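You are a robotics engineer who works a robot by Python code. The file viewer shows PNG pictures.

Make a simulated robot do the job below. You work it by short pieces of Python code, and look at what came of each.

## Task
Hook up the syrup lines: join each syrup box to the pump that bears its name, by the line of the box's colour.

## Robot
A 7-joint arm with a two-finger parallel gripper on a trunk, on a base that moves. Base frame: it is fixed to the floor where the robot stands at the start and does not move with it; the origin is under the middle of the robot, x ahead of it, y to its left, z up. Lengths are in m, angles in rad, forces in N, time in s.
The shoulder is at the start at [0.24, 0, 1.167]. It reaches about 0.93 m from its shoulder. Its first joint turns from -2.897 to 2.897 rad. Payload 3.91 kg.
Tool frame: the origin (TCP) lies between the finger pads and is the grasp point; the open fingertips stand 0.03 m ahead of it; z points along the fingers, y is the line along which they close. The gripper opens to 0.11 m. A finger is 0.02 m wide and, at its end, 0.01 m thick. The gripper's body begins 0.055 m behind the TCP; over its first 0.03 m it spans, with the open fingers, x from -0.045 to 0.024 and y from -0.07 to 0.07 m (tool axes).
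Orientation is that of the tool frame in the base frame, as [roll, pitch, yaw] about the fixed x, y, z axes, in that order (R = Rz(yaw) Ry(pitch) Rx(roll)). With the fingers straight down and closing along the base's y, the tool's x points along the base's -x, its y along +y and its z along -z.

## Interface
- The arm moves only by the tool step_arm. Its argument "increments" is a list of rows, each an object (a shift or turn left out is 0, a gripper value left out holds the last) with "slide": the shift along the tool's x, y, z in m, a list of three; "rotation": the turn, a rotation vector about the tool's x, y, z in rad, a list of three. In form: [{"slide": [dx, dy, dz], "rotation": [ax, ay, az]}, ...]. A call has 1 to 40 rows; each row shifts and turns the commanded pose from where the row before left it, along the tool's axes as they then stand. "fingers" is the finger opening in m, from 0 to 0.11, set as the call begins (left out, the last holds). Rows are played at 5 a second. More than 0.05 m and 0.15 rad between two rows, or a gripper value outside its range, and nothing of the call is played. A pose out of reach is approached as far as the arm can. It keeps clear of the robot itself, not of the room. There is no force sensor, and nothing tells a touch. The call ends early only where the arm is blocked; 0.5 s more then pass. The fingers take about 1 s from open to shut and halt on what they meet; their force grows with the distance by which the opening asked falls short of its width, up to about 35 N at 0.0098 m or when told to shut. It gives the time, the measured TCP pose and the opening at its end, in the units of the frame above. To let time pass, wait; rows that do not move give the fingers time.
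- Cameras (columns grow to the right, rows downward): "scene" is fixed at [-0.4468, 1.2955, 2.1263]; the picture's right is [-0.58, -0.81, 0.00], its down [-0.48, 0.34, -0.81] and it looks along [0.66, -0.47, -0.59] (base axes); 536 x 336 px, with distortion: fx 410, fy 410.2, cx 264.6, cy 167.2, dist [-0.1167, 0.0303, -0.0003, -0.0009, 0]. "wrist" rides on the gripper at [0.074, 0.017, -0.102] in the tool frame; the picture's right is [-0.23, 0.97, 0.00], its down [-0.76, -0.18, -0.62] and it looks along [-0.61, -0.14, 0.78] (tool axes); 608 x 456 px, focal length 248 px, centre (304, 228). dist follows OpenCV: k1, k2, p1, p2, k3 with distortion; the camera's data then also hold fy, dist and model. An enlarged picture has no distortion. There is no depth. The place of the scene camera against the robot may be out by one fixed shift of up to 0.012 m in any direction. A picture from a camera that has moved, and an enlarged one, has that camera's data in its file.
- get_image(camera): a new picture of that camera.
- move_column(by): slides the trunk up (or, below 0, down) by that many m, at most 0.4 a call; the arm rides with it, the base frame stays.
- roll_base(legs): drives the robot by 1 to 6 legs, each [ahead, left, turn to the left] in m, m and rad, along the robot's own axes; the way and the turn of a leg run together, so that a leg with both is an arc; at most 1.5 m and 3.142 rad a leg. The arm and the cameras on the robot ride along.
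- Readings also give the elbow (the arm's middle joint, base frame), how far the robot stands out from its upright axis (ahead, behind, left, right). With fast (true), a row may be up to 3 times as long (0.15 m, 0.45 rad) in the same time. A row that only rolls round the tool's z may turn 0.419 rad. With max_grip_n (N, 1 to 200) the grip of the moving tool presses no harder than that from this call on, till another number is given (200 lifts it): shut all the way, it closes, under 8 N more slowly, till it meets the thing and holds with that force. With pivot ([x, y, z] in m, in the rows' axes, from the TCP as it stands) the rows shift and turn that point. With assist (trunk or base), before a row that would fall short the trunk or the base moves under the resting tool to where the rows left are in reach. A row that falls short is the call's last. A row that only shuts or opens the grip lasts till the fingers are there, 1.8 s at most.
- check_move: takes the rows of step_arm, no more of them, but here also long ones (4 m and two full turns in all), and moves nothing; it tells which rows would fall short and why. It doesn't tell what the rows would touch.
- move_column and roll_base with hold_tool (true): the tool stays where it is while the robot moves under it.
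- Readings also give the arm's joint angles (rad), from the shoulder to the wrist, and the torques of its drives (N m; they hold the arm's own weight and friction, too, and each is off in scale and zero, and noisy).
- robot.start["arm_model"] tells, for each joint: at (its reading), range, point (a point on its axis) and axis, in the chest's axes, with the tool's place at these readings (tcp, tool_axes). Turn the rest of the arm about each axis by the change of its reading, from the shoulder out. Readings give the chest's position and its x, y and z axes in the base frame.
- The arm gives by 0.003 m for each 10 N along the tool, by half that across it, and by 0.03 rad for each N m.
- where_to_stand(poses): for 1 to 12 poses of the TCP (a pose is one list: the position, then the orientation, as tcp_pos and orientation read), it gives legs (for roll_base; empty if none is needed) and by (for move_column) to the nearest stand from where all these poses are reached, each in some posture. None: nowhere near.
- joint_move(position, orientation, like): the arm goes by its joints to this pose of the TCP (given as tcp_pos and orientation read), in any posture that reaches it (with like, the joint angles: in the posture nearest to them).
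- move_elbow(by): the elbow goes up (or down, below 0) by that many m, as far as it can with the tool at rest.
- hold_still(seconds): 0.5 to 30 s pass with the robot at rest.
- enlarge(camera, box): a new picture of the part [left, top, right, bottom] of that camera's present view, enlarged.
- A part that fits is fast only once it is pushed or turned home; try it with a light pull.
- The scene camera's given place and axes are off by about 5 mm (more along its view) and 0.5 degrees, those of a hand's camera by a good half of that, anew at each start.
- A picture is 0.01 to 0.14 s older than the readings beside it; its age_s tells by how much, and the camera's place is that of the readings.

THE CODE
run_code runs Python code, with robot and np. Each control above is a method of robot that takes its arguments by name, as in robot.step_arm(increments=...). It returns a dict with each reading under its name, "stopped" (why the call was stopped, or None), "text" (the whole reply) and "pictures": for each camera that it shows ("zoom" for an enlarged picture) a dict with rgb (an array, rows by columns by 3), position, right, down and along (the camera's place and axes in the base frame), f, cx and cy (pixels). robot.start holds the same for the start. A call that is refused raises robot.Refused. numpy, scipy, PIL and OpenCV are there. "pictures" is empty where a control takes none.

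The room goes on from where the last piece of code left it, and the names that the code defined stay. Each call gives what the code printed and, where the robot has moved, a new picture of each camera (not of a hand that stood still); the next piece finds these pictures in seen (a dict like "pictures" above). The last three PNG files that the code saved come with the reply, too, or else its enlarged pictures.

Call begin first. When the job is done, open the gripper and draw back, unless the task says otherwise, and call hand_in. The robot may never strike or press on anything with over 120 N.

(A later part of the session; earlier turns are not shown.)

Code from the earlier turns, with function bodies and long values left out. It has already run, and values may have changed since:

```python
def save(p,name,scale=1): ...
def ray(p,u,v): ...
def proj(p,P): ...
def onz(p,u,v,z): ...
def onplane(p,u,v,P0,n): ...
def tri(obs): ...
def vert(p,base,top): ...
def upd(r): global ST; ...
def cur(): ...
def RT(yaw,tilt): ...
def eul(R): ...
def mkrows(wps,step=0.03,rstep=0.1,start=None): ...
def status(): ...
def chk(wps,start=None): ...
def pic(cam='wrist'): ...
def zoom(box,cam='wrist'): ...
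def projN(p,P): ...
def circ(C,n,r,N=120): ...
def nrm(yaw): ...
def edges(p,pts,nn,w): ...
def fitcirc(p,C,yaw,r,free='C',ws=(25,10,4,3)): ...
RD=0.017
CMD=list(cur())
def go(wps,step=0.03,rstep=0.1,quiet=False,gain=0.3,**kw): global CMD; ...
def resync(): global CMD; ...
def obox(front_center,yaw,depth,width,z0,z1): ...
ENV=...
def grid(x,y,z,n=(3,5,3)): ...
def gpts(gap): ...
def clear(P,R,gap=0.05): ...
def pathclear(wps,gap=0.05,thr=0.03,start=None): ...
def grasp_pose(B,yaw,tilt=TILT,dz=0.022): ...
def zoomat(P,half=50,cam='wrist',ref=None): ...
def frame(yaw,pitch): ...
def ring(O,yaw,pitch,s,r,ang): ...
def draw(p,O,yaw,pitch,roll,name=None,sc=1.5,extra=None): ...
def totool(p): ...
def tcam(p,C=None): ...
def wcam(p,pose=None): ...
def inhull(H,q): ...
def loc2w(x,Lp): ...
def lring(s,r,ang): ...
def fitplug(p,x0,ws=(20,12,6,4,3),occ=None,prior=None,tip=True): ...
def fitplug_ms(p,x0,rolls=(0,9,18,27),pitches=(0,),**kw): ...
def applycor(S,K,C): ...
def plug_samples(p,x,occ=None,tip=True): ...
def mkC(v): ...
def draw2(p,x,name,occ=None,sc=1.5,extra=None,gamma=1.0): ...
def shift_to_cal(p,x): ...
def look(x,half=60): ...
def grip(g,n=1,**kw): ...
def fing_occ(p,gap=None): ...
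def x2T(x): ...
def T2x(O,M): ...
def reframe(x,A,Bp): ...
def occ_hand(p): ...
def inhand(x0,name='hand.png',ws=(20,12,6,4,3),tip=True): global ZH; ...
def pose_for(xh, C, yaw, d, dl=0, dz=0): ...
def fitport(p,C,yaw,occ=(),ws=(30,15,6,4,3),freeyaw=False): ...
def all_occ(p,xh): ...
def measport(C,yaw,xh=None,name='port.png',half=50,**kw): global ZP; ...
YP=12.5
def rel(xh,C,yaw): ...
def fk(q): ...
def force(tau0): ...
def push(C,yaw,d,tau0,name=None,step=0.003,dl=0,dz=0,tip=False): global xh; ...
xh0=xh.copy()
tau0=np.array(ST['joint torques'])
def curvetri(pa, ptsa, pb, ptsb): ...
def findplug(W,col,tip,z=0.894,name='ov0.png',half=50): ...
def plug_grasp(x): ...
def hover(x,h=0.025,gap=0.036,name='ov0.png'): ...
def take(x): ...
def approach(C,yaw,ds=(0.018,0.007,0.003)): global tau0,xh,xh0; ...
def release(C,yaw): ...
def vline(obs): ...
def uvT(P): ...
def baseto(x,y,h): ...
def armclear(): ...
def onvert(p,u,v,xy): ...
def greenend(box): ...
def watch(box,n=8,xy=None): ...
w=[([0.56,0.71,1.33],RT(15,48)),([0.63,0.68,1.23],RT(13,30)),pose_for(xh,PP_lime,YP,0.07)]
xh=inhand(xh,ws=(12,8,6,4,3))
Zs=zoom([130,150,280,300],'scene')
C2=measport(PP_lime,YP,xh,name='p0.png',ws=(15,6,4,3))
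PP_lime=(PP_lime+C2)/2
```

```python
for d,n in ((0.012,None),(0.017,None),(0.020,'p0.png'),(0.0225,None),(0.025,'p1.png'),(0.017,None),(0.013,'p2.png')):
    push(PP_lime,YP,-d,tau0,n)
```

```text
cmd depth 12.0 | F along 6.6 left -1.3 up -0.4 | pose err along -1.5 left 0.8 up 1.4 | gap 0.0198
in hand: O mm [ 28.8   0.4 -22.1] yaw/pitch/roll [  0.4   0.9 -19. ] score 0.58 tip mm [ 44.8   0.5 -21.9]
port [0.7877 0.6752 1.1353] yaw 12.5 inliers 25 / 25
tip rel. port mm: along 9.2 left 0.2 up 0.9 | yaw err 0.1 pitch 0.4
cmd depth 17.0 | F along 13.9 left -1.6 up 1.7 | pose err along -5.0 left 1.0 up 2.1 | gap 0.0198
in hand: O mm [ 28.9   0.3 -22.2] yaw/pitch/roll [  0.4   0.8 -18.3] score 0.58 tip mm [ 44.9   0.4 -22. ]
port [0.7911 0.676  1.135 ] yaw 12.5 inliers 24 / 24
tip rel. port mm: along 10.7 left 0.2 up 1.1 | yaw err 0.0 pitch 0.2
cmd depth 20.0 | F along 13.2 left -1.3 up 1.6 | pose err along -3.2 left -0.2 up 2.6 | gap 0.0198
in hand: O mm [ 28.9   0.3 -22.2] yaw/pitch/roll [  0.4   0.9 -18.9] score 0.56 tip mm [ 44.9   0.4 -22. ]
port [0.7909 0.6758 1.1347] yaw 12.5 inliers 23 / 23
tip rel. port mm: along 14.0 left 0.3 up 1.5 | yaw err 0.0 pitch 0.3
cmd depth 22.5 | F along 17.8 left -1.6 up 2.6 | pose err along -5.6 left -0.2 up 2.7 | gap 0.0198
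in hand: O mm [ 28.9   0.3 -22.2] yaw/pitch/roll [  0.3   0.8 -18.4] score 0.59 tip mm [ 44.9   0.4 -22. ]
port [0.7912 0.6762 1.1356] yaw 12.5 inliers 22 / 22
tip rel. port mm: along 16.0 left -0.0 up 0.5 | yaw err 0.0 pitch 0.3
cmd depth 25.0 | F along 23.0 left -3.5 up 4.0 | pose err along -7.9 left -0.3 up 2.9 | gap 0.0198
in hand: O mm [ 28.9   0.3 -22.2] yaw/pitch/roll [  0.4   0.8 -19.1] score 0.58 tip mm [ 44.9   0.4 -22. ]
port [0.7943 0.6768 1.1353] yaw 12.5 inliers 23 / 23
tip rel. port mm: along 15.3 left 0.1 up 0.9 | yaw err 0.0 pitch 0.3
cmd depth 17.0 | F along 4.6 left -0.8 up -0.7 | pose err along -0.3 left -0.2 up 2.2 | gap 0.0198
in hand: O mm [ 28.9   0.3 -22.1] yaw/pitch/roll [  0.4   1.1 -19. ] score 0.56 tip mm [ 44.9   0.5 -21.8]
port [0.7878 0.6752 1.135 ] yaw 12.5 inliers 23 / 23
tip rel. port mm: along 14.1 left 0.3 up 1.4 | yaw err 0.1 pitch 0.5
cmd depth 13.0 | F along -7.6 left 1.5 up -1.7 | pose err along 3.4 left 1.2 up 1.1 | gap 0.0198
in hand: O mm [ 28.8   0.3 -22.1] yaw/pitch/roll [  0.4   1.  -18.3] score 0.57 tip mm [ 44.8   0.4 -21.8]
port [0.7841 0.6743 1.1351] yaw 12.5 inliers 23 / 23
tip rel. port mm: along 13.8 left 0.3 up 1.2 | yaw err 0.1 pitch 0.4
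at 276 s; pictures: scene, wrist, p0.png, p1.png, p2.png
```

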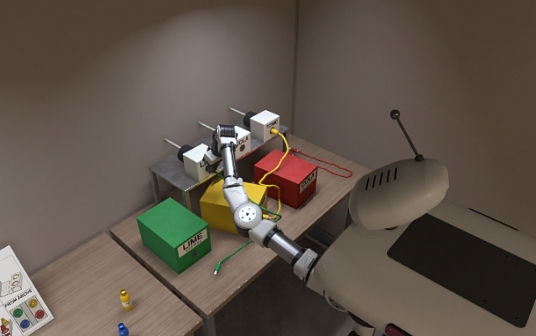

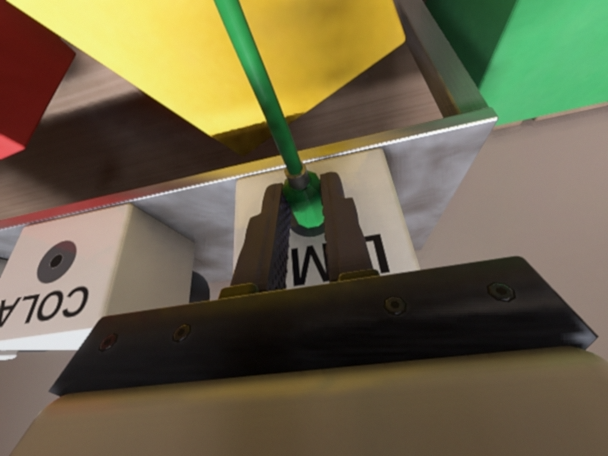

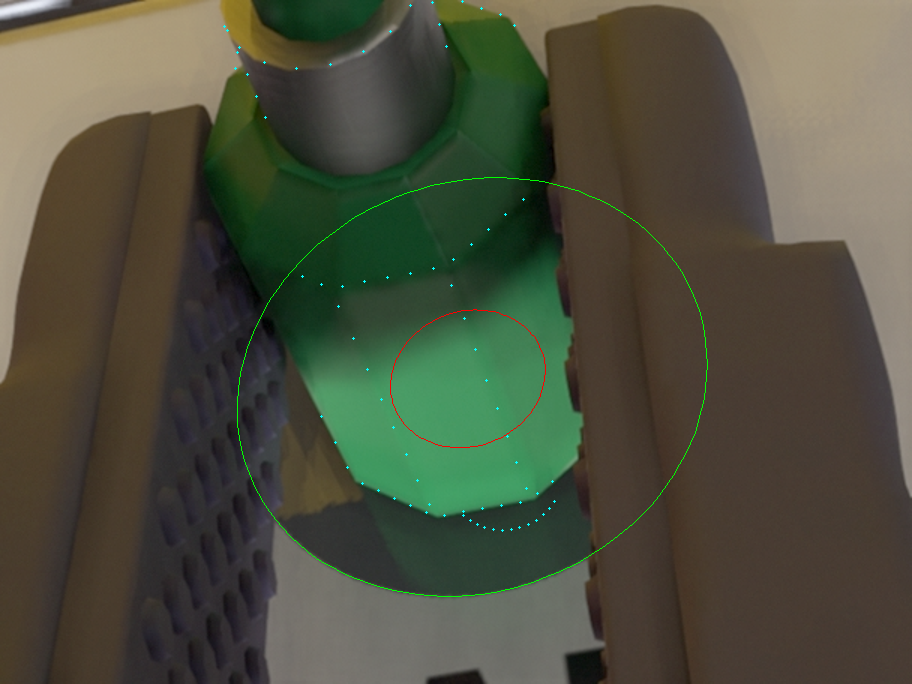

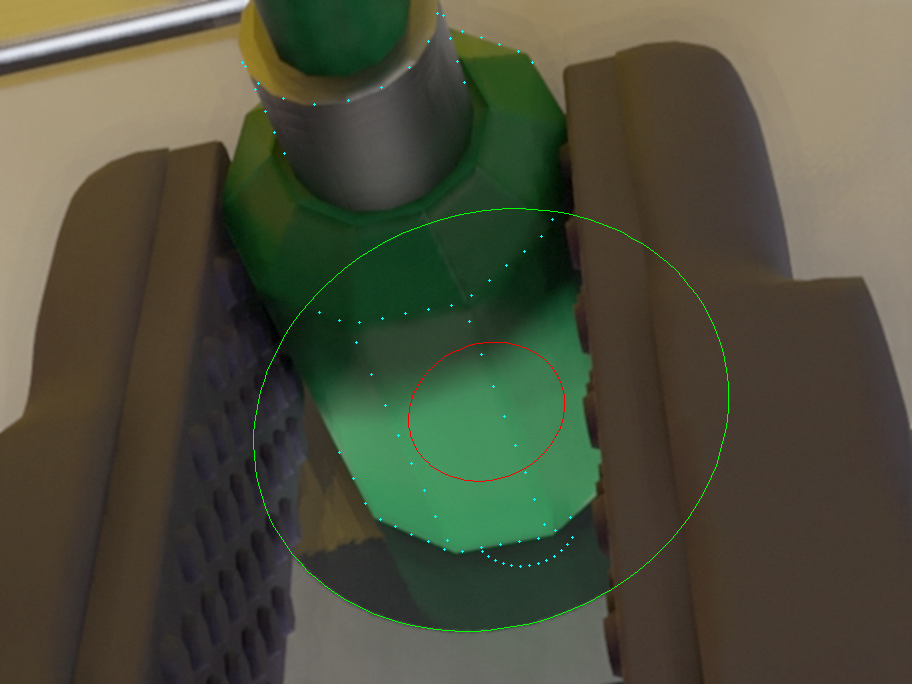

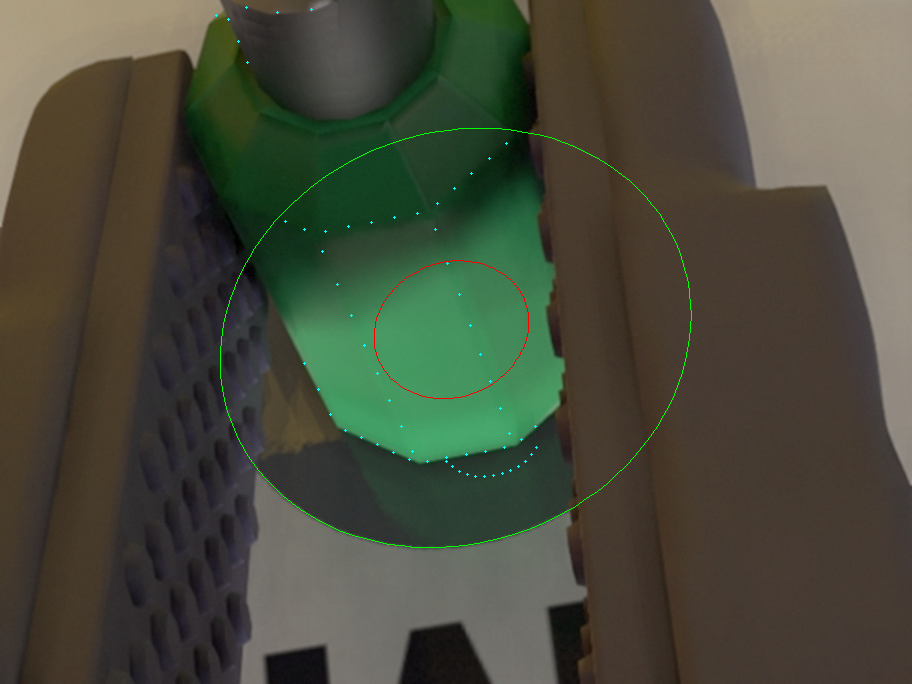

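```python
release(PP_lime,YP)
w=[(CMD[0]-nrm(YP)*0.1+[0,0,0.03],None),([0.50,0.80,1.20],RT(13,20)),([0.46,0.84,1.08],RT(13,15))]
pathclear(w,0.04,thr=0.05);chk(w);go(w,step=0.02);armclear()
W18=wcam(pic())
Zs=zoom([130,130,300,300],'scene');save(Zs,'sc.png',1.5)
```

```text
gap 0.0375 tau [0.48, 21.43, -6.27, 1.14, 0.27, 0.6, 0.0]
t 278.7 P [0.7353 0.6633 1.2135] yaw 12.0 tilt 24.6 roll -0.1 gap 0.0375 elbow [0.3465, 0.7741, 1.2567] q [-0.173, 1.777, 1.19, 0.869, -1.208, -1.655, -0.644] base [-0.2246, 0.618, 0.214] chest z 1.1674
   err mm [ 1.2 -0.2  0.3] deg [-0.06 -0.12 -0.14] tau [-0.04, 20.85, -7.2, 1.0, 0.24, 0.52, 0.03]
clear: {('fing', 'plime'): 0.028}
every row is in reach
t 284.0 P [0.4601 0.8424 1.0812] yaw 12.9 tilt 15.1 roll 0.0 gap 0.0375 elbow [0.1164, 1.017, 1.1748] q [-1.148, 1.56, 1.262, 2.019, -1.491, -1.686, -0.855] base [-0.2245, 0.6181, 0.214] chest z 1.1665
   err mm [0.1 2.4 1.2] deg [ 0.05 -0.06 -0.12] tau [-0.45, 13.9, -9.14, -0.73, 0.19, 0.39, 0.04]
arm clear {}
at 284 s; pictures: scene, wrist, sc.png
```

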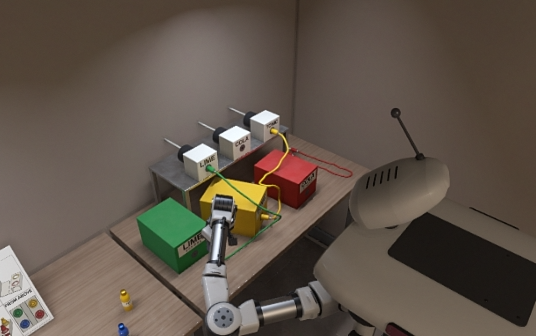

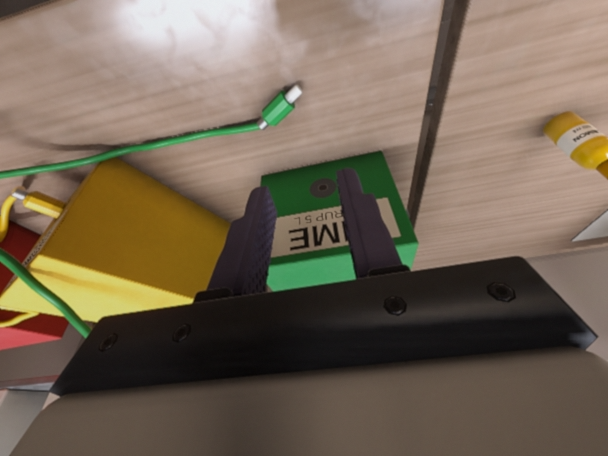

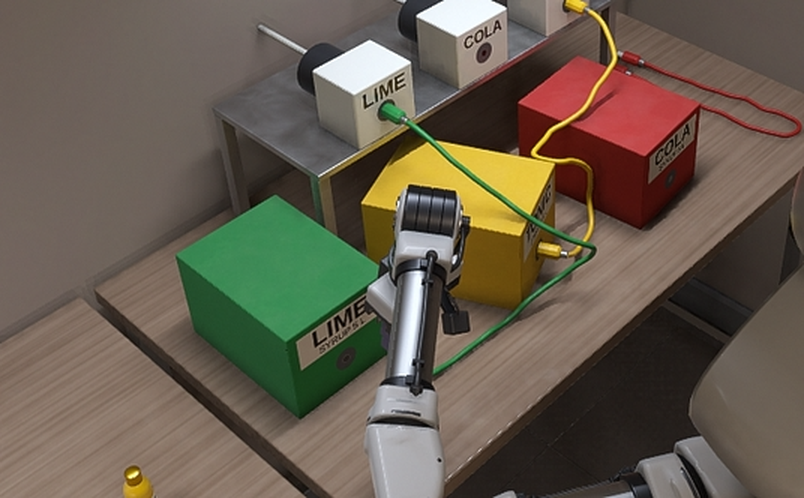

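```python
xg1=findplug(W18,(263,124),(298,89),name='ov1.png')
C0=onz(W18,323,188,0.932);print(C0)
PB_lime=measport(C0,11.5,None,name='port.png',freeyaw=True)
a,b=onz(W18,261,175,0.883),onz(W18,382,151,0.883);print(a,b,np.degrees(np.arctan2(-(b-a)[0],(b-a)[1])))
Pg,Rg=plug_grasp(xg1);print(Pg)
w=[([0.45,0.82,1.08],RT(75,20)),(Pg+[0,0,0.15],Rg),(Pg+[0,0,0.03],Rg),(Pg,Rg)]
pathclear(w,0.036,thr=0.05);chk(w)
```

```text
len 0.05400292967436402 yaw 132.65407953071568
[([0.487, 0.8357, 0.8965, 130.722, -3.8132, 32.1481], 0.64), ([0.4871, 0.8357, 0.8963, 130.5776, -4.1332, -3.9294], 0.64), ([0.4871, 0.8356, 0.8964, 130.8282, -3.5152, 1.2685], 0.59), ([0.4834, 0.8361, 0.9034, 131.8212, -1.3357, 21.9684], 0.46)]
[0.5811 0.8733 0.932 ]
port [0.5799 0.8729 0.9326] yaw 12.5 inliers 104 / 104
[0.599  0.7917 0.883 ] [0.5652 0.9561 0.883 ] 11.625889047867231
[0.506  0.8141 0.9177]
clear: {('fing', 'limebox'): 0.042, ('fing', 'table'): 0.004, ('body', 'limebox'): -0.007, ('back', 'limebox'): -0.001, ('cam', 'tonicbox'): 0.039, ('cam', 'limebox'): 0.035}
every row is in reach
at 284 s; pictures: scene, wrist, ov1.png, port.png
```

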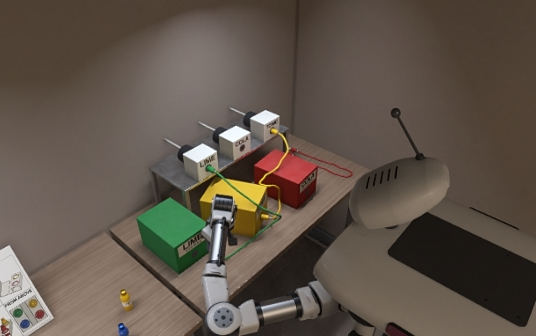

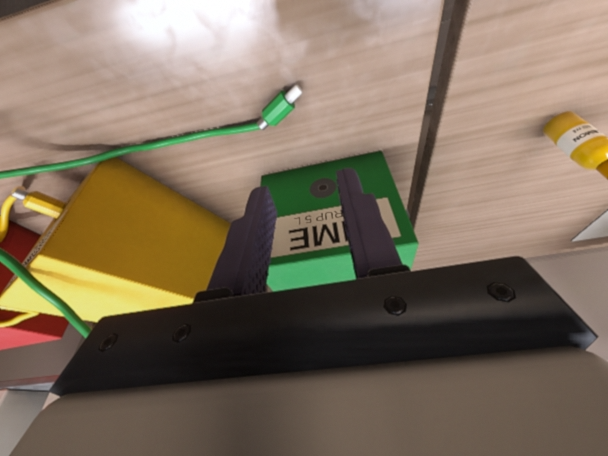

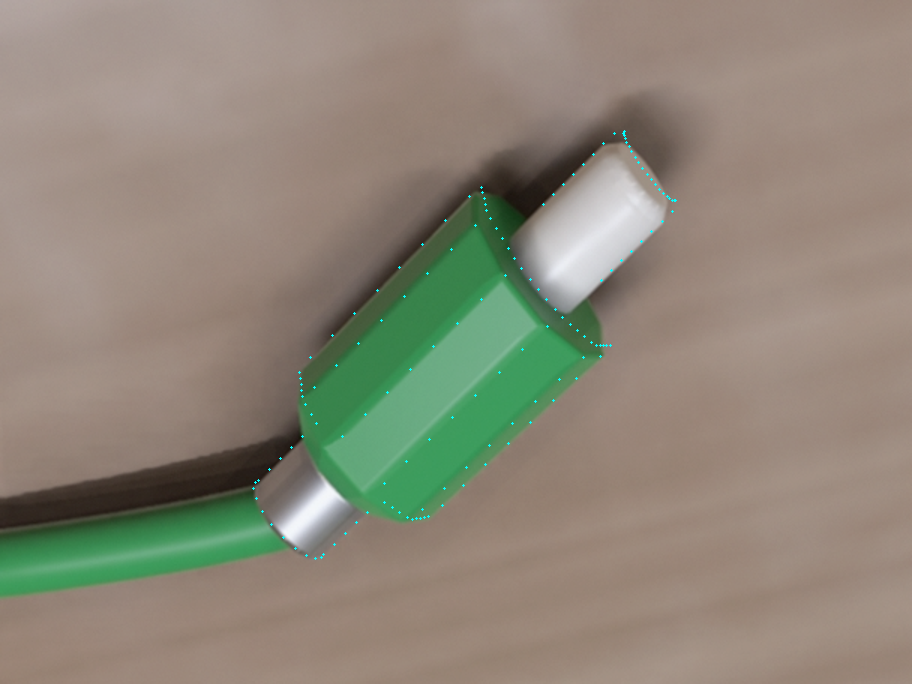

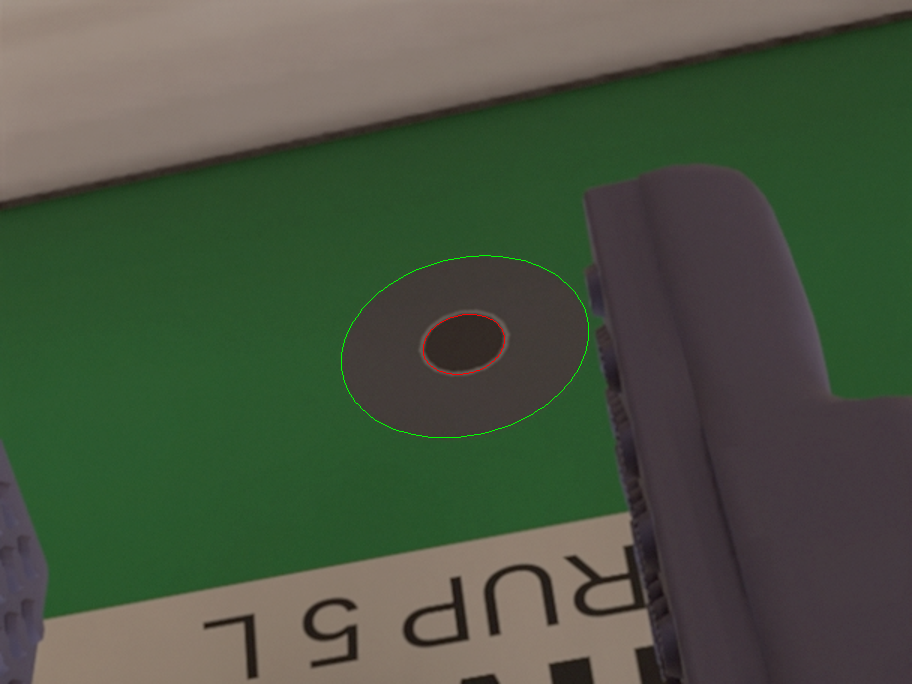

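```python
YL=11.9
ENV['limebox']=obox(PB_lime,YL,0.24,0.167,0.882,1.033)
for uv in [(260,126),(240,128),(200,135),(160,143)]: print(uv,onz(W18,*uv,0.893))
Hh=onz(W18,236,129,0.893)
Rk=RT(13,30);K=np.array([*(Hh[:2]+nrm(13)[:2]*0.022),0.8855]);Pk=K-Rk@np.array([0.01,0,0.03]);print(Pk)
w=[(Pk-Rk[:,2]*0.05,Rk)]
pathclear(w+[(Pk,Rk)],0.0,thr=0.05);chk(w+[(Pk,Rk)])
go(w,fingers=0.0,step=0.02)
W19=wcam(pic())
draw2(W19,None,'ov0.png',extra=[(np.array([Pk+Rk@np.array([x_,y_,0.03]) for x_,y_ in[(.01,.0115),(.01,-.0115),(-.01,-.0115),(-.01,.0115)]]),'cyan'),(circ(PB_lime,nrm(YL),RD),'lime')])
```

```text
(260, 126) [0.5188 0.8016 0.893 ]
(240, 128) [0.5205 0.7789 0.893 ]
(200, 135) [0.5278 0.7319 0.893 ]
(160, 143) [0.5367 0.6829 0.893 ]
[0.5369 0.7777 0.9165]
clear: {('fing', 'limebox'): 0.038, ('fing', 'table'): 0.004}
every row is in reach
t 286.0 P [0.5135 0.7727 0.9605] yaw 12.9 tilt 30.1 roll 0.1 gap 0.0001 elbow [0.1513, 0.9965, 1.1048] q [-1.042, 1.384, 1.553, 2.122, -0.956, -1.433, -1.086] base [-0.2245, 0.6181, 0.214] chest z 1.1685
   err mm [1.  0.7 0.7] deg [ 0.14 -0.05 -0.06] tau [0.15, 13.12, -9.48, 1.48, 0.58, 0.6, -0.09]
at 286 s; pictures: scene, wrist, ov0.png
```

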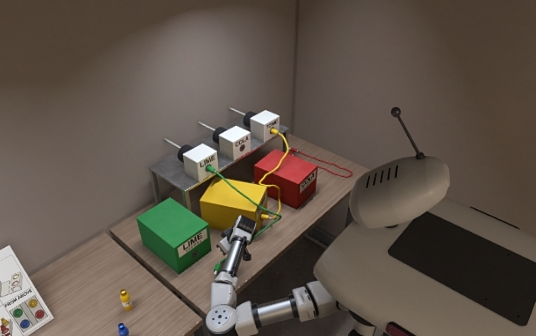

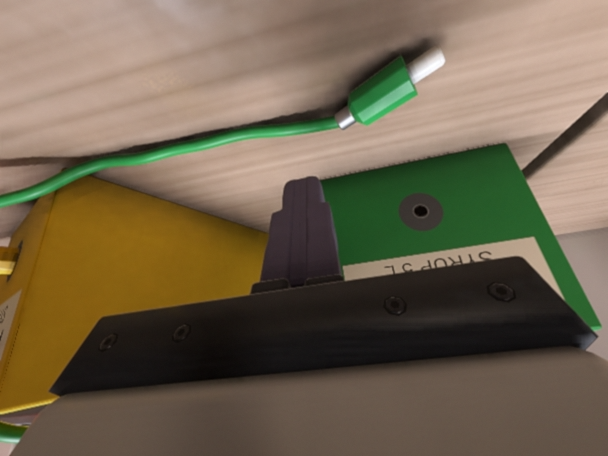

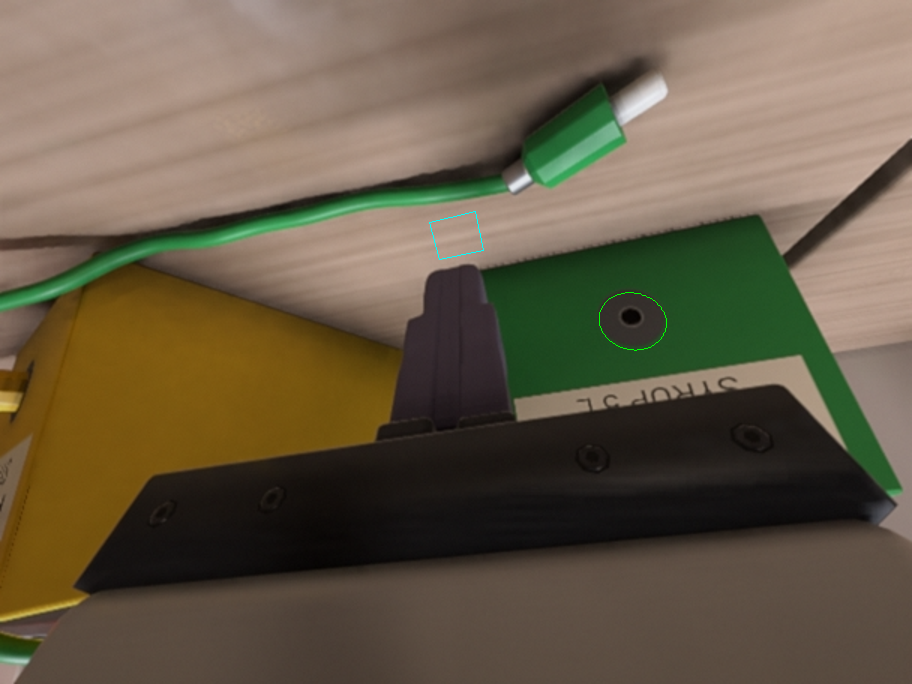

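```python
Pk2=Pk+[0,0,-0.001]
go([(Pk2,Rk)],step=0.012)
P=Pk2-nrm(13)*0.06
go([(P,Rk)],step=0.006)
```

```text
t 287.6 P [0.5385 0.7803 0.9145] yaw 12.9 tilt 30.1 roll 0.0 gap 0.0001 elbow [0.1601, 0.9878, 1.0824] q [-1.011, 1.339, 1.623, 2.019, -0.887, -1.354, -1.056] base [-0.2246, 0.618, 0.214] chest z 1.1655
   err mm [ 1.6  2.6 -1. ] deg [ 0.05 -0.07 -0.11] tau [-0.4, 13.51, -9.47, 2.43, 0.56, 0.51, 0.0]
t 290.3 P [0.4779 0.764  0.9159] yaw 12.9 tilt 30.1 roll 0.0 gap 0.0001 elbow [0.1262, 1.0002, 1.0796] q [-1.114, 1.333, 1.67, 2.225, -0.846, -1.412, -1.148] base [-0.2246, 0.6181, 0.214] chest z 1.1661
   err mm [-0.5 -0.2  0.4] deg [ 0.05 -0.07 -0.11] tau [0.84, 12.57, -9.05, 1.68, 0.43, 0.33, 0.05]
at 290 s; pictures: scene, wrist
```

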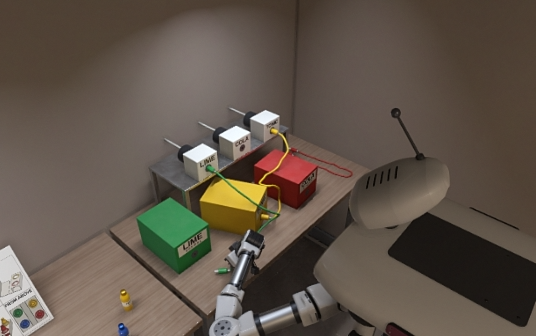

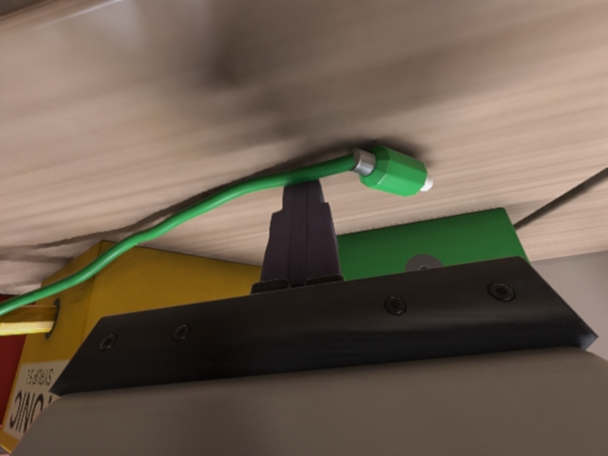

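```python
go([(P+nrm(13)*0.018,Rk),(P+nrm(13)*0.01+[0,0,0.05],Rk),([0.46,0.78,1.0],RT(60,25))],step=0.012);armclear()
W20=wcam(pic())
```

```text
t 293.9 P [0.4586 0.7789 0.9996] yaw 60.0 tilt 25.0 roll 0.2 gap 0.0001 elbow [0.189, 0.9879, 1.1996] q [-0.937, 1.642, 1.567, 2.138, -1.241, -1.73, -2.005] base [-0.2246, 0.618, 0.214] chest z 1.1704
   err mm [-1.4 -1.1 -0.4] deg [ 0.1   0.22 -0.04] tau [0.37, 13.34, -9.14, -0.54, 0.34, -0.06, 0.02]
arm clear {}
at 294 s; pictures: scene, wrist
```

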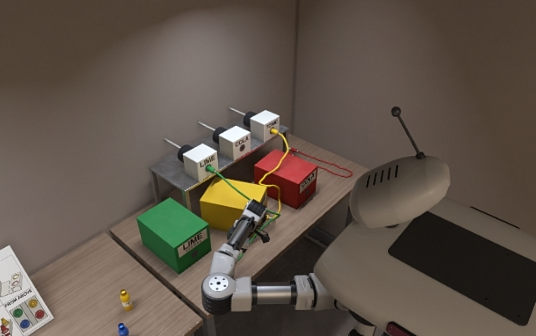

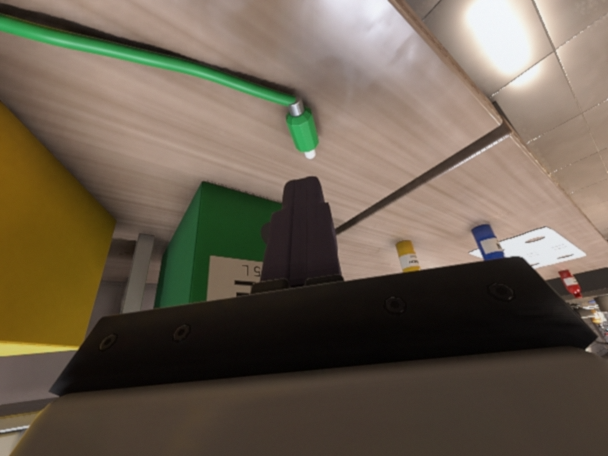

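```python
xg1=findplug(W20,(296,108),(310,156),name='ov1.png')
xg1=hover(xg1);armclear()
```

```text
len 0.052754085423232254 yaw 60.810959489924635
[([0.4841, 0.8254, 0.8943, 61.6775, 0.1943, 2.2138], 0.79), ([0.4841, 0.8254, 0.8944, 61.6848, 0.1838, 2.1921], 0.78), ([0.4841, 0.8254, 0.8944, 61.6824, 0.1894, 38.1695], 0.76), ([0.4838, 0.8247, 0.8951, 61.6822, -0.1588, 15.3872], 0.45)]
clear: {('fing', 'table'): 0.002}
t 295.1 P [0.4703 0.801  0.9412] yaw 61.6 tilt 24.9 roll -0.0 gap 0.0358 elbow [0.1826, 0.9878, 1.1645] q [-0.951, 1.569, 1.688, 2.082, -1.117, -1.651, -1.998] base [-0.2245, 0.6181, 0.214] chest z 1.1704
   err mm [-0.4  1.1  0.7] deg [-0.08  0.01 -0.06] tau [-0.1, 14.06, -9.47, 1.0, 0.38, 0.01, 0.04]
[ 0.4851  0.8243  0.8934 61.4314  0.0523 -1.9313] 0.6948051948051948
arm clear {}
at 295 s; pictures: scene, wrist, ov1.png, ov0.png
```

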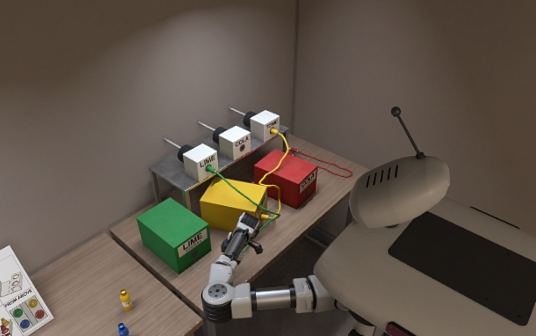

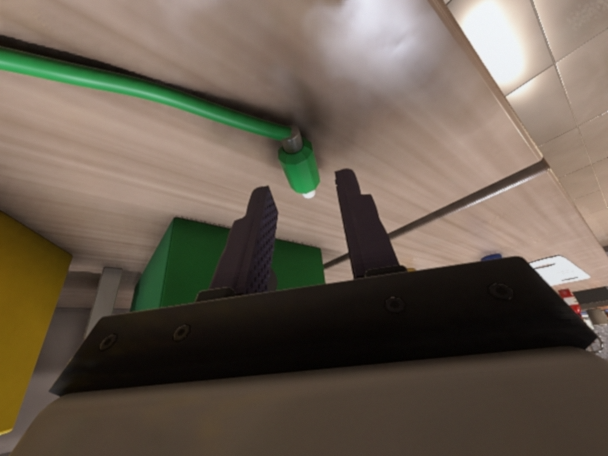

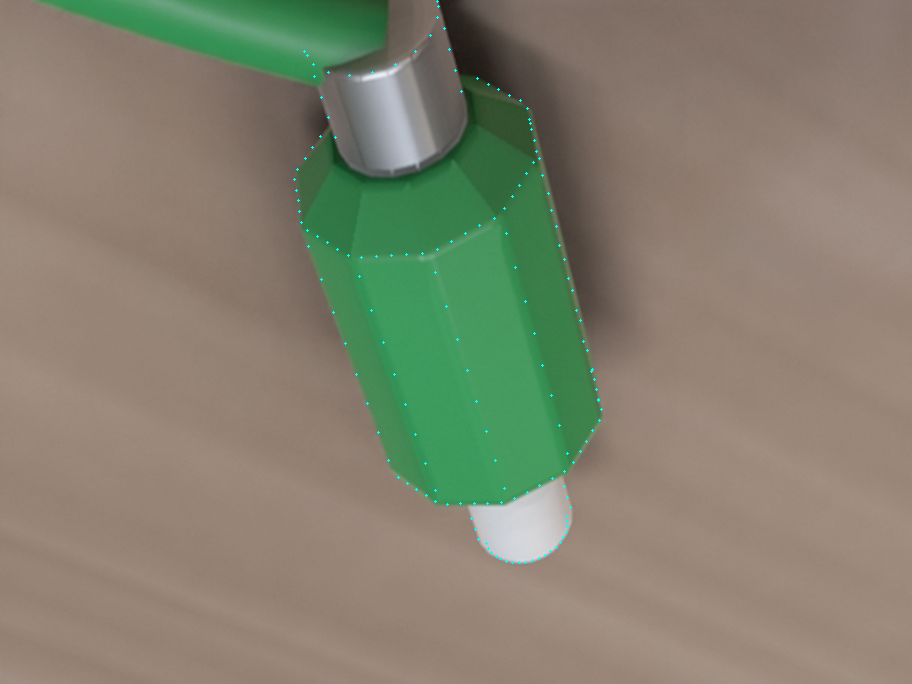

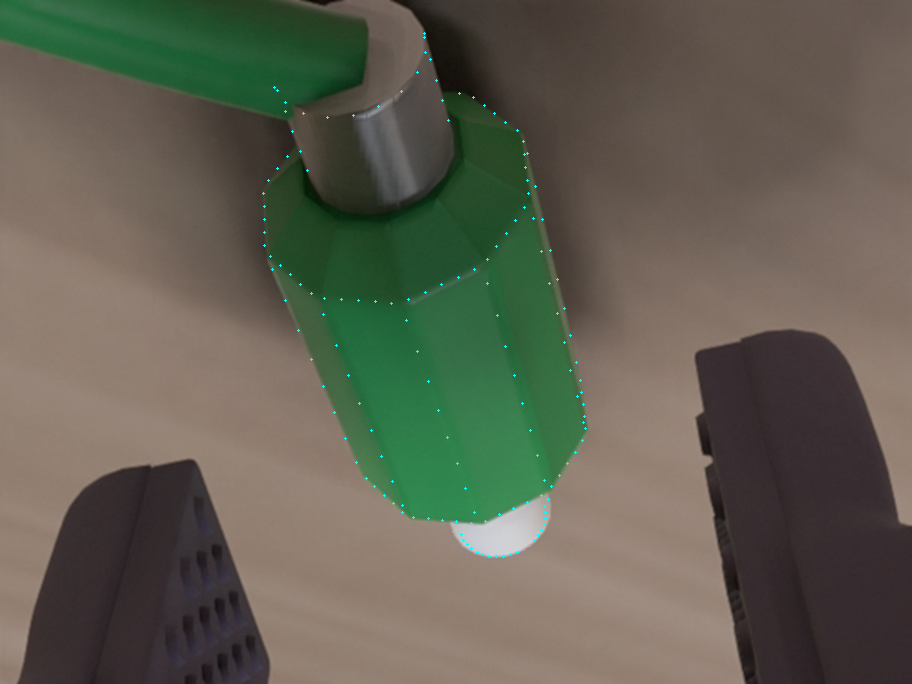

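```python
xh=take(xg1)
w=[(CMD[0]+[0,0,0.04],None),pose_for(xh,PB_lime,YL,0.04)]
pathclear(w,0.02);chk(w);go(w,step=0.01,rstep=0.05);armclear()
xh=inhand(xh,ws=(12,8,6,4,3))
PB_lime=measport(PB_lime,YL,xh);rel(xh,PB_lime,YL)
Zs=zoom([130,130,300,300],'scene');save(Zs,'sc.png',1.5)
```

```text
t 296.3 P [0.4721 0.7974 0.9159] yaw 61.6 tilt 24.9 roll -0.0 gap 0.0358 elbow [0.186, 0.9866, 1.1532] q [-0.935, 1.543, 1.74, 2.065, -1.072, -1.62, -2.016] base [-0.2245, 0.6181, 0.214] chest z 1.1704
   err mm [ 0.6 -1.5  1.3] deg [-0.08  0.01  0.18] tau [-0.18, 13.88, -9.19, 0.91, 0.46, -0.12, -0.07]
before closing [ 30.3   1.9 -22.7] [-0.1  0.5  1.6] 0.726027397260274
gap 0.0203 tau [0.59, 14.02, -9.07, 0.66, 0.36, -0.02, -0.07]
in hand: O mm [ 30.2   0.5 -22.5] yaw/pitch/roll [ 0.5  0.5 -2.1] score 0.74 tip mm [ 46.2   0.6 -22.4]
clear: {('fing', 'table'): 0.001}
every row is in reach
t 302.2 P [0.4954 0.8545 0.957 ] yaw 11.1 tilt 24.6 roll -0.2 gap 0.0203 elbow [0.1039, 1.0241, 1.1787] q [-1.197, 1.607, 1.667, 2.044, -1.223, -1.183, -0.911] base [-0.2246, 0.6181, 0.214] chest z 1.1704
   err mm [-0.4 -0.5  1.6] deg [-0.21 -0.15 -0.27] tau [-0.07, 14.51, -10.54, 0.15, 0.3, 0.39, -0.08]
arm clear {}
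in hand: O mm [ 30.4   0.4 -22.6] yaw/pitch/roll [ 0.7  0.6 -1.6] score 0.74 tip mm [ 46.4   0.6 -22.4]
port [0.5804 0.8741 0.9317] yaw 11.9 inliers 46 / 46
tip rel. port mm: along -40.7 left -1.3 up 1.4 | yaw err 0.0 pitch 0.2
at 302 s; pictures: scene, wrist, hand.png, port.png, sc.png
```

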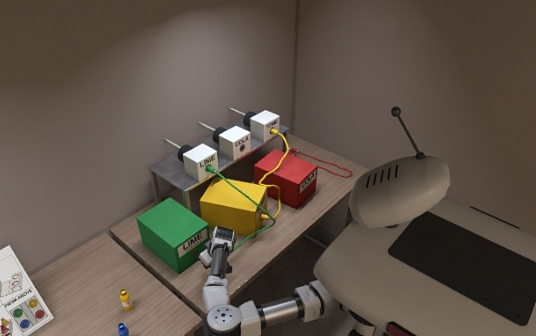

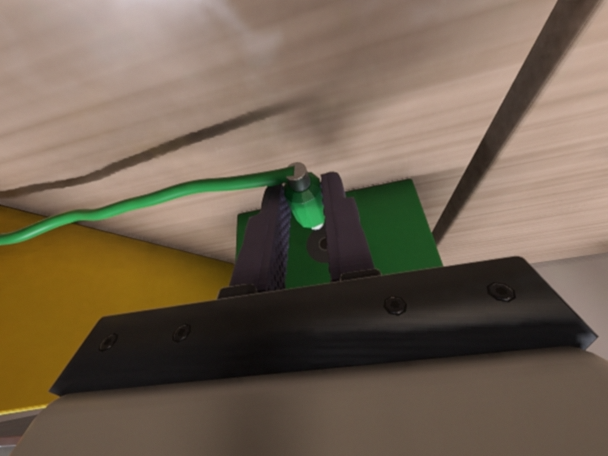

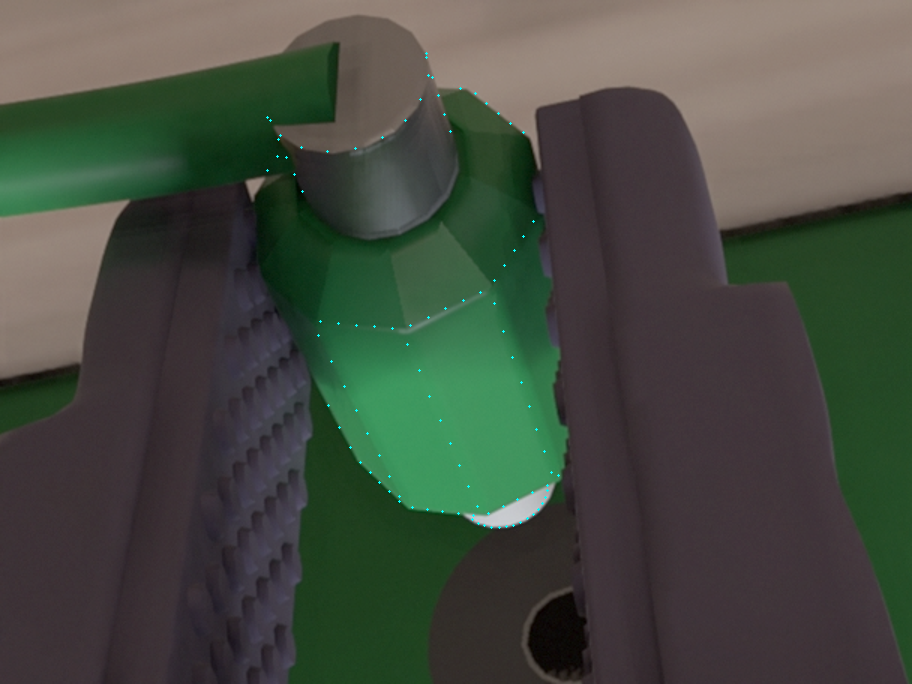

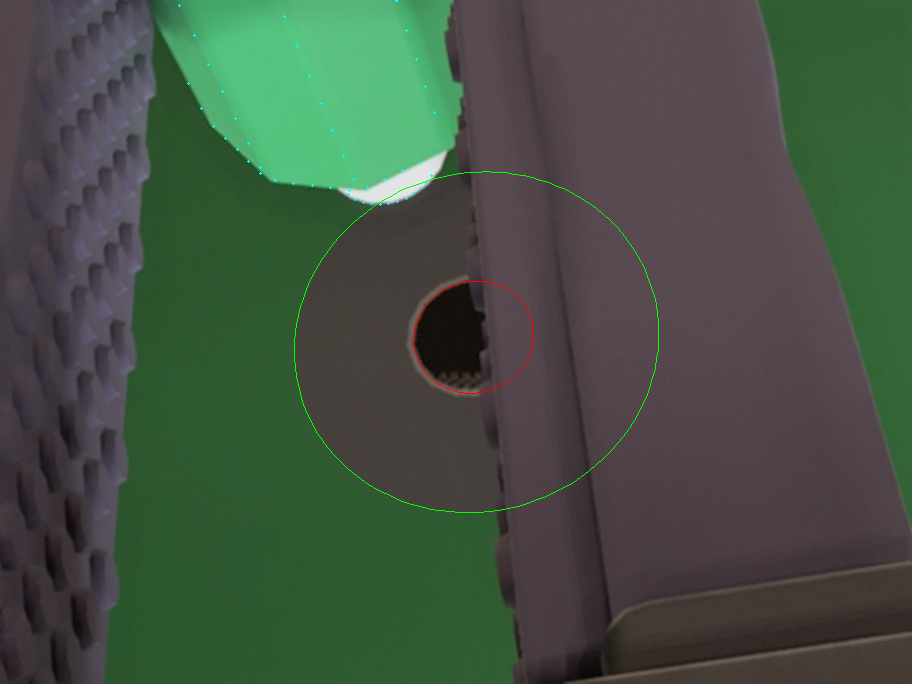

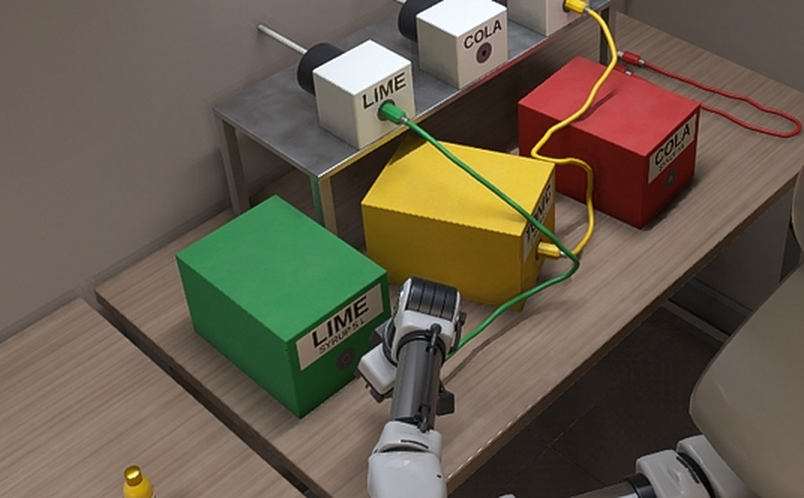

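```python
PB_lime=approach(PB_lime,YL,ds=(0.018,0.007,0.0035,0.002))
push(PB_lime,YL,-0.006,tau0,'p2.png')
```

```text
in hand: O mm [ 30.3   0.4 -22.5] yaw/pitch/roll [ 0.7  0.6 -1.4] score 0.67 tip mm [ 46.3   0.6 -22.4]
port [0.5799 0.8738 0.9323] yaw 11.9 inliers 44 / 44
tip rel. port mm: along -17.6 left 0.2 up -0.6 | yaw err 0.0 pitch -0.0
port [0.5802 0.8734 0.9322] yaw 11.9 inliers 43 / 43
tip rel. port mm: along -7.1 left 0.5 up 0.0 | yaw err 0.0 pitch 0.0
port [0.5809 0.8733 0.9325] yaw 11.9 inliers 43 / 43
tip rel. port mm: along -4.1 left 0.2 up -0.2 | yaw err 0.0 pitch 0.0
port [0.5804 0.8731 0.9327] yaw 11.9 inliers 43 / 43
tip rel. port mm: along -1.5 left 0.1 up -0.2 | yaw err 0.0 pitch 0.0
t 305.2 P [0.5345 0.8641 0.9548] yaw 11.1 tilt 24.6 roll -0.2 gap 0.0203 elbow [0.1294, 1.0128, 1.1693] q [-1.115, 1.588, 1.658, 1.902, -1.239, -1.182, -0.848] base [-0.2245, 0.6181, 0.214] chest z 1.1704
cmd depth 6.0 | F along 4.7 left -0.3 up -1.3 | pose err along -1.3 left 0.1 up -0.2 | gap 0.0203
in hand: O mm [ 29.8   0.6 -22.2] yaw/pitch/roll [ 0.7  0.6 -1.5] score 0.59 tip mm [ 45.8   0.8 -22. ]
port [0.5834 0.8736 0.9317] yaw 11.9 inliers 29 / 29
tip rel. port mm: along 2.5 left 0.3 up 1.3 | yaw err 0.0 pitch -0.1
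at 306 s; pictures: scene, wrist, p0.png, p1.png, p2.png
```

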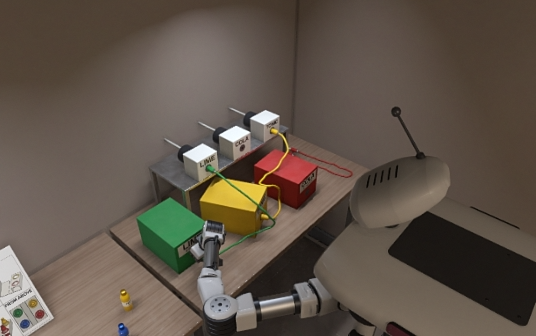

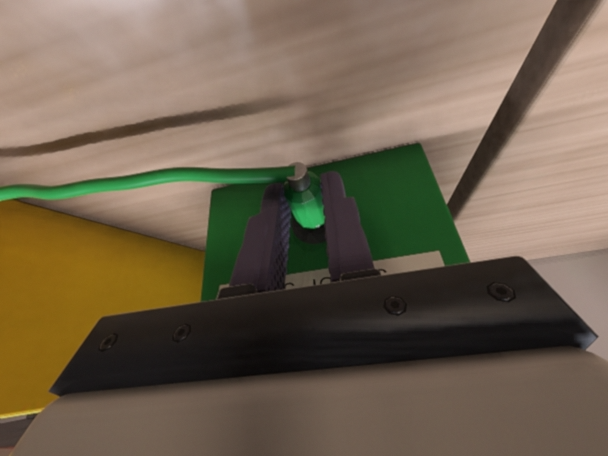

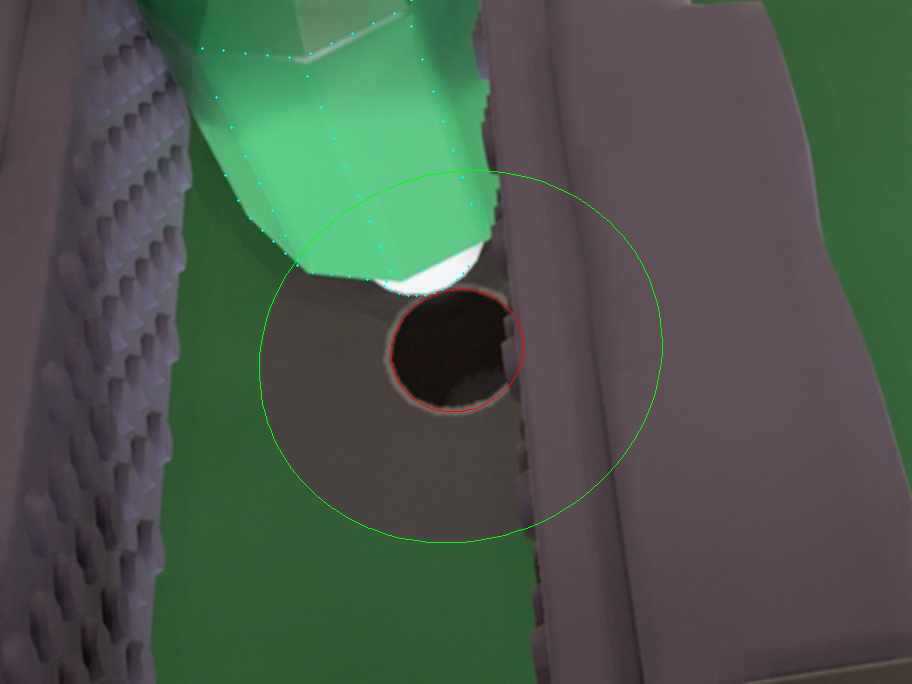

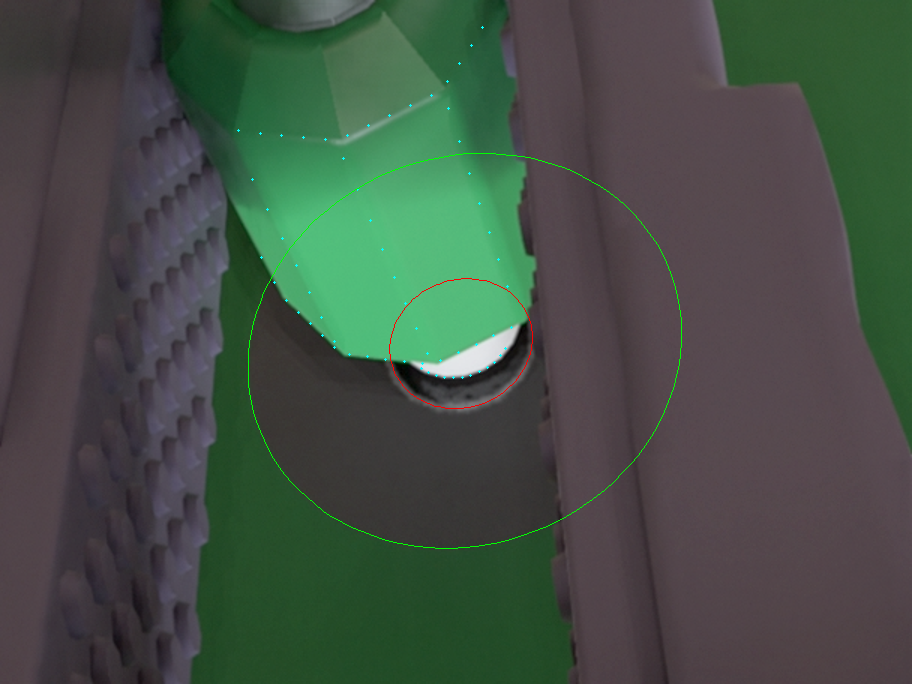

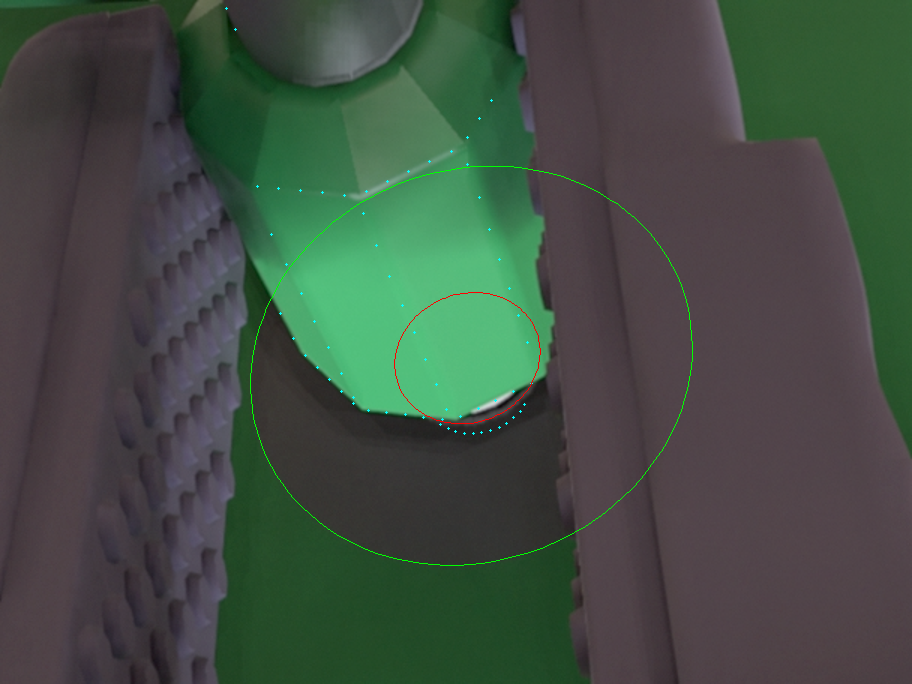

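```python
for d,n in ((0.012,None),(0.017,None),(0.020,'p0.png'),(0.0225,None),(0.0245,'p1.png'),(0.017,None),(0.0125,'p2.png')):
    push(PB_lime,YL,-d,tau0,n)
```

```text
cmd depth 12.0 | F along 5.9 left 0.4 up -0.5 | pose err along -2.4 left 0.4 up -0.1 | gap 0.0203
in hand: O mm [ 29.8   0.6 -22.2] yaw/pitch/roll [ 0.7  0.6 -1.3] score 0.60 tip mm [ 45.8   0.7 -22.1]
port [0.585  0.8738 0.9315] yaw 11.9 inliers 27 / 27
tip rel. port mm: along 6.9 left 0.4 up 1.6 | yaw err -0.0 pitch -0.1
cmd depth 17.0 | F along 11.8 left -0.5 up 1.1 | pose err along -5.0 left -0.2 up 0.1 | gap 0.0203
in hand: O mm [ 29.8   0.6 -22.2] yaw/pitch/roll [ 0.7  0.6 -1.4] score 0.60 tip mm [ 45.8   0.8 -22.1]
port [0.5881 0.8744 0.9314] yaw 11.9 inliers 26 / 26
tip rel. port mm: along 8.8 left 0.4 up 1.6 | yaw err -0.0 pitch -0.1
cmd depth 20.0 | F along 13.1 left -0.3 up -0.3 | pose err along -4.7 left 0.4 up 0.5 | gap 0.0203
in hand: O mm [ 29.8   0.6 -22.2] yaw/pitch/roll [ 0.6  0.5 -1.4] score 0.62 tip mm [ 45.8   0.7 -22. ]
port [0.5869 0.8742 0.9316] yaw 11.9 inliers 25 / 25
tip rel. port mm: along 12.9 left 0.3 up 1.5 | yaw err -0.1 pitch -0.1
cmd depth 22.5 | F along 16.8 left 0.3 up -0.4 | pose err along -5.7 left 0.9 up 1.2 | gap 0.0203
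in hand: O mm [ 30.1   0.5 -22.4] yaw/pitch/roll [ 0.6  0.7 -1.6] score 0.62 tip mm [ 46.1   0.7 -22.2]
port [0.5895 0.8746 0.9311] yaw 11.9 inliers 24 / 24
tip rel. port mm: along 13.0 left 0.4 up 1.8 | yaw err -0.1 pitch 0.0
cmd depth 24.5 | F along 21.8 left 0.2 up -0.5 | pose err along -7.5 left 0.9 up 1.3 | gap 0.0203
in hand: O mm [ 29.9   0.5 -22.3] yaw/pitch/roll [ 0.6  0.6 -1.4] score 0.62 tip mm [ 45.9   0.7 -22.1]
port [0.5912 0.875  0.9312] yaw 11.9 inliers 24 / 24
tip rel. port mm: along 13.1 left 0.4 up 1.8 | yaw err -0.1 pitch -0.0
cmd depth 17.0 | F along 2.6 left -1.2 up -0.5 | pose err along -0.3 left 0.9 up 0.7 | gap 0.0203
in hand: O mm [ 29.9   0.5 -22.2] yaw/pitch/roll [ 0.6  0.8 -1.8] score 0.61 tip mm [ 45.9   0.7 -22. ]
port [0.5843 0.8736 0.9312] yaw 11.9 inliers 24 / 24
tip rel. port mm: along 12.7 left 0.5 up 1.9 | yaw err -0.0 pitch 0.1
cmd depth 12.5 | F along -9.7 left -1.6 up 0.3 | pose err along 4.2 left 0.9 up -0.5 | gap 0.0203
in hand: O mm [ 30.2   0.5 -22.3] yaw/pitch/roll [ 0.6  0.9 -1.9] score 0.71 tip mm [ 46.2   0.7 -22.1]
port [0.5791 0.8726 0.9318] yaw 11.9 inliers 25 / 25
tip rel. port mm: along 13.7 left 0.2 up 1.2 | yaw err -0.1 pitch 0.3
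at 310 s; pictures: scene, wrist, p0.png, p1.png, p2.png
```

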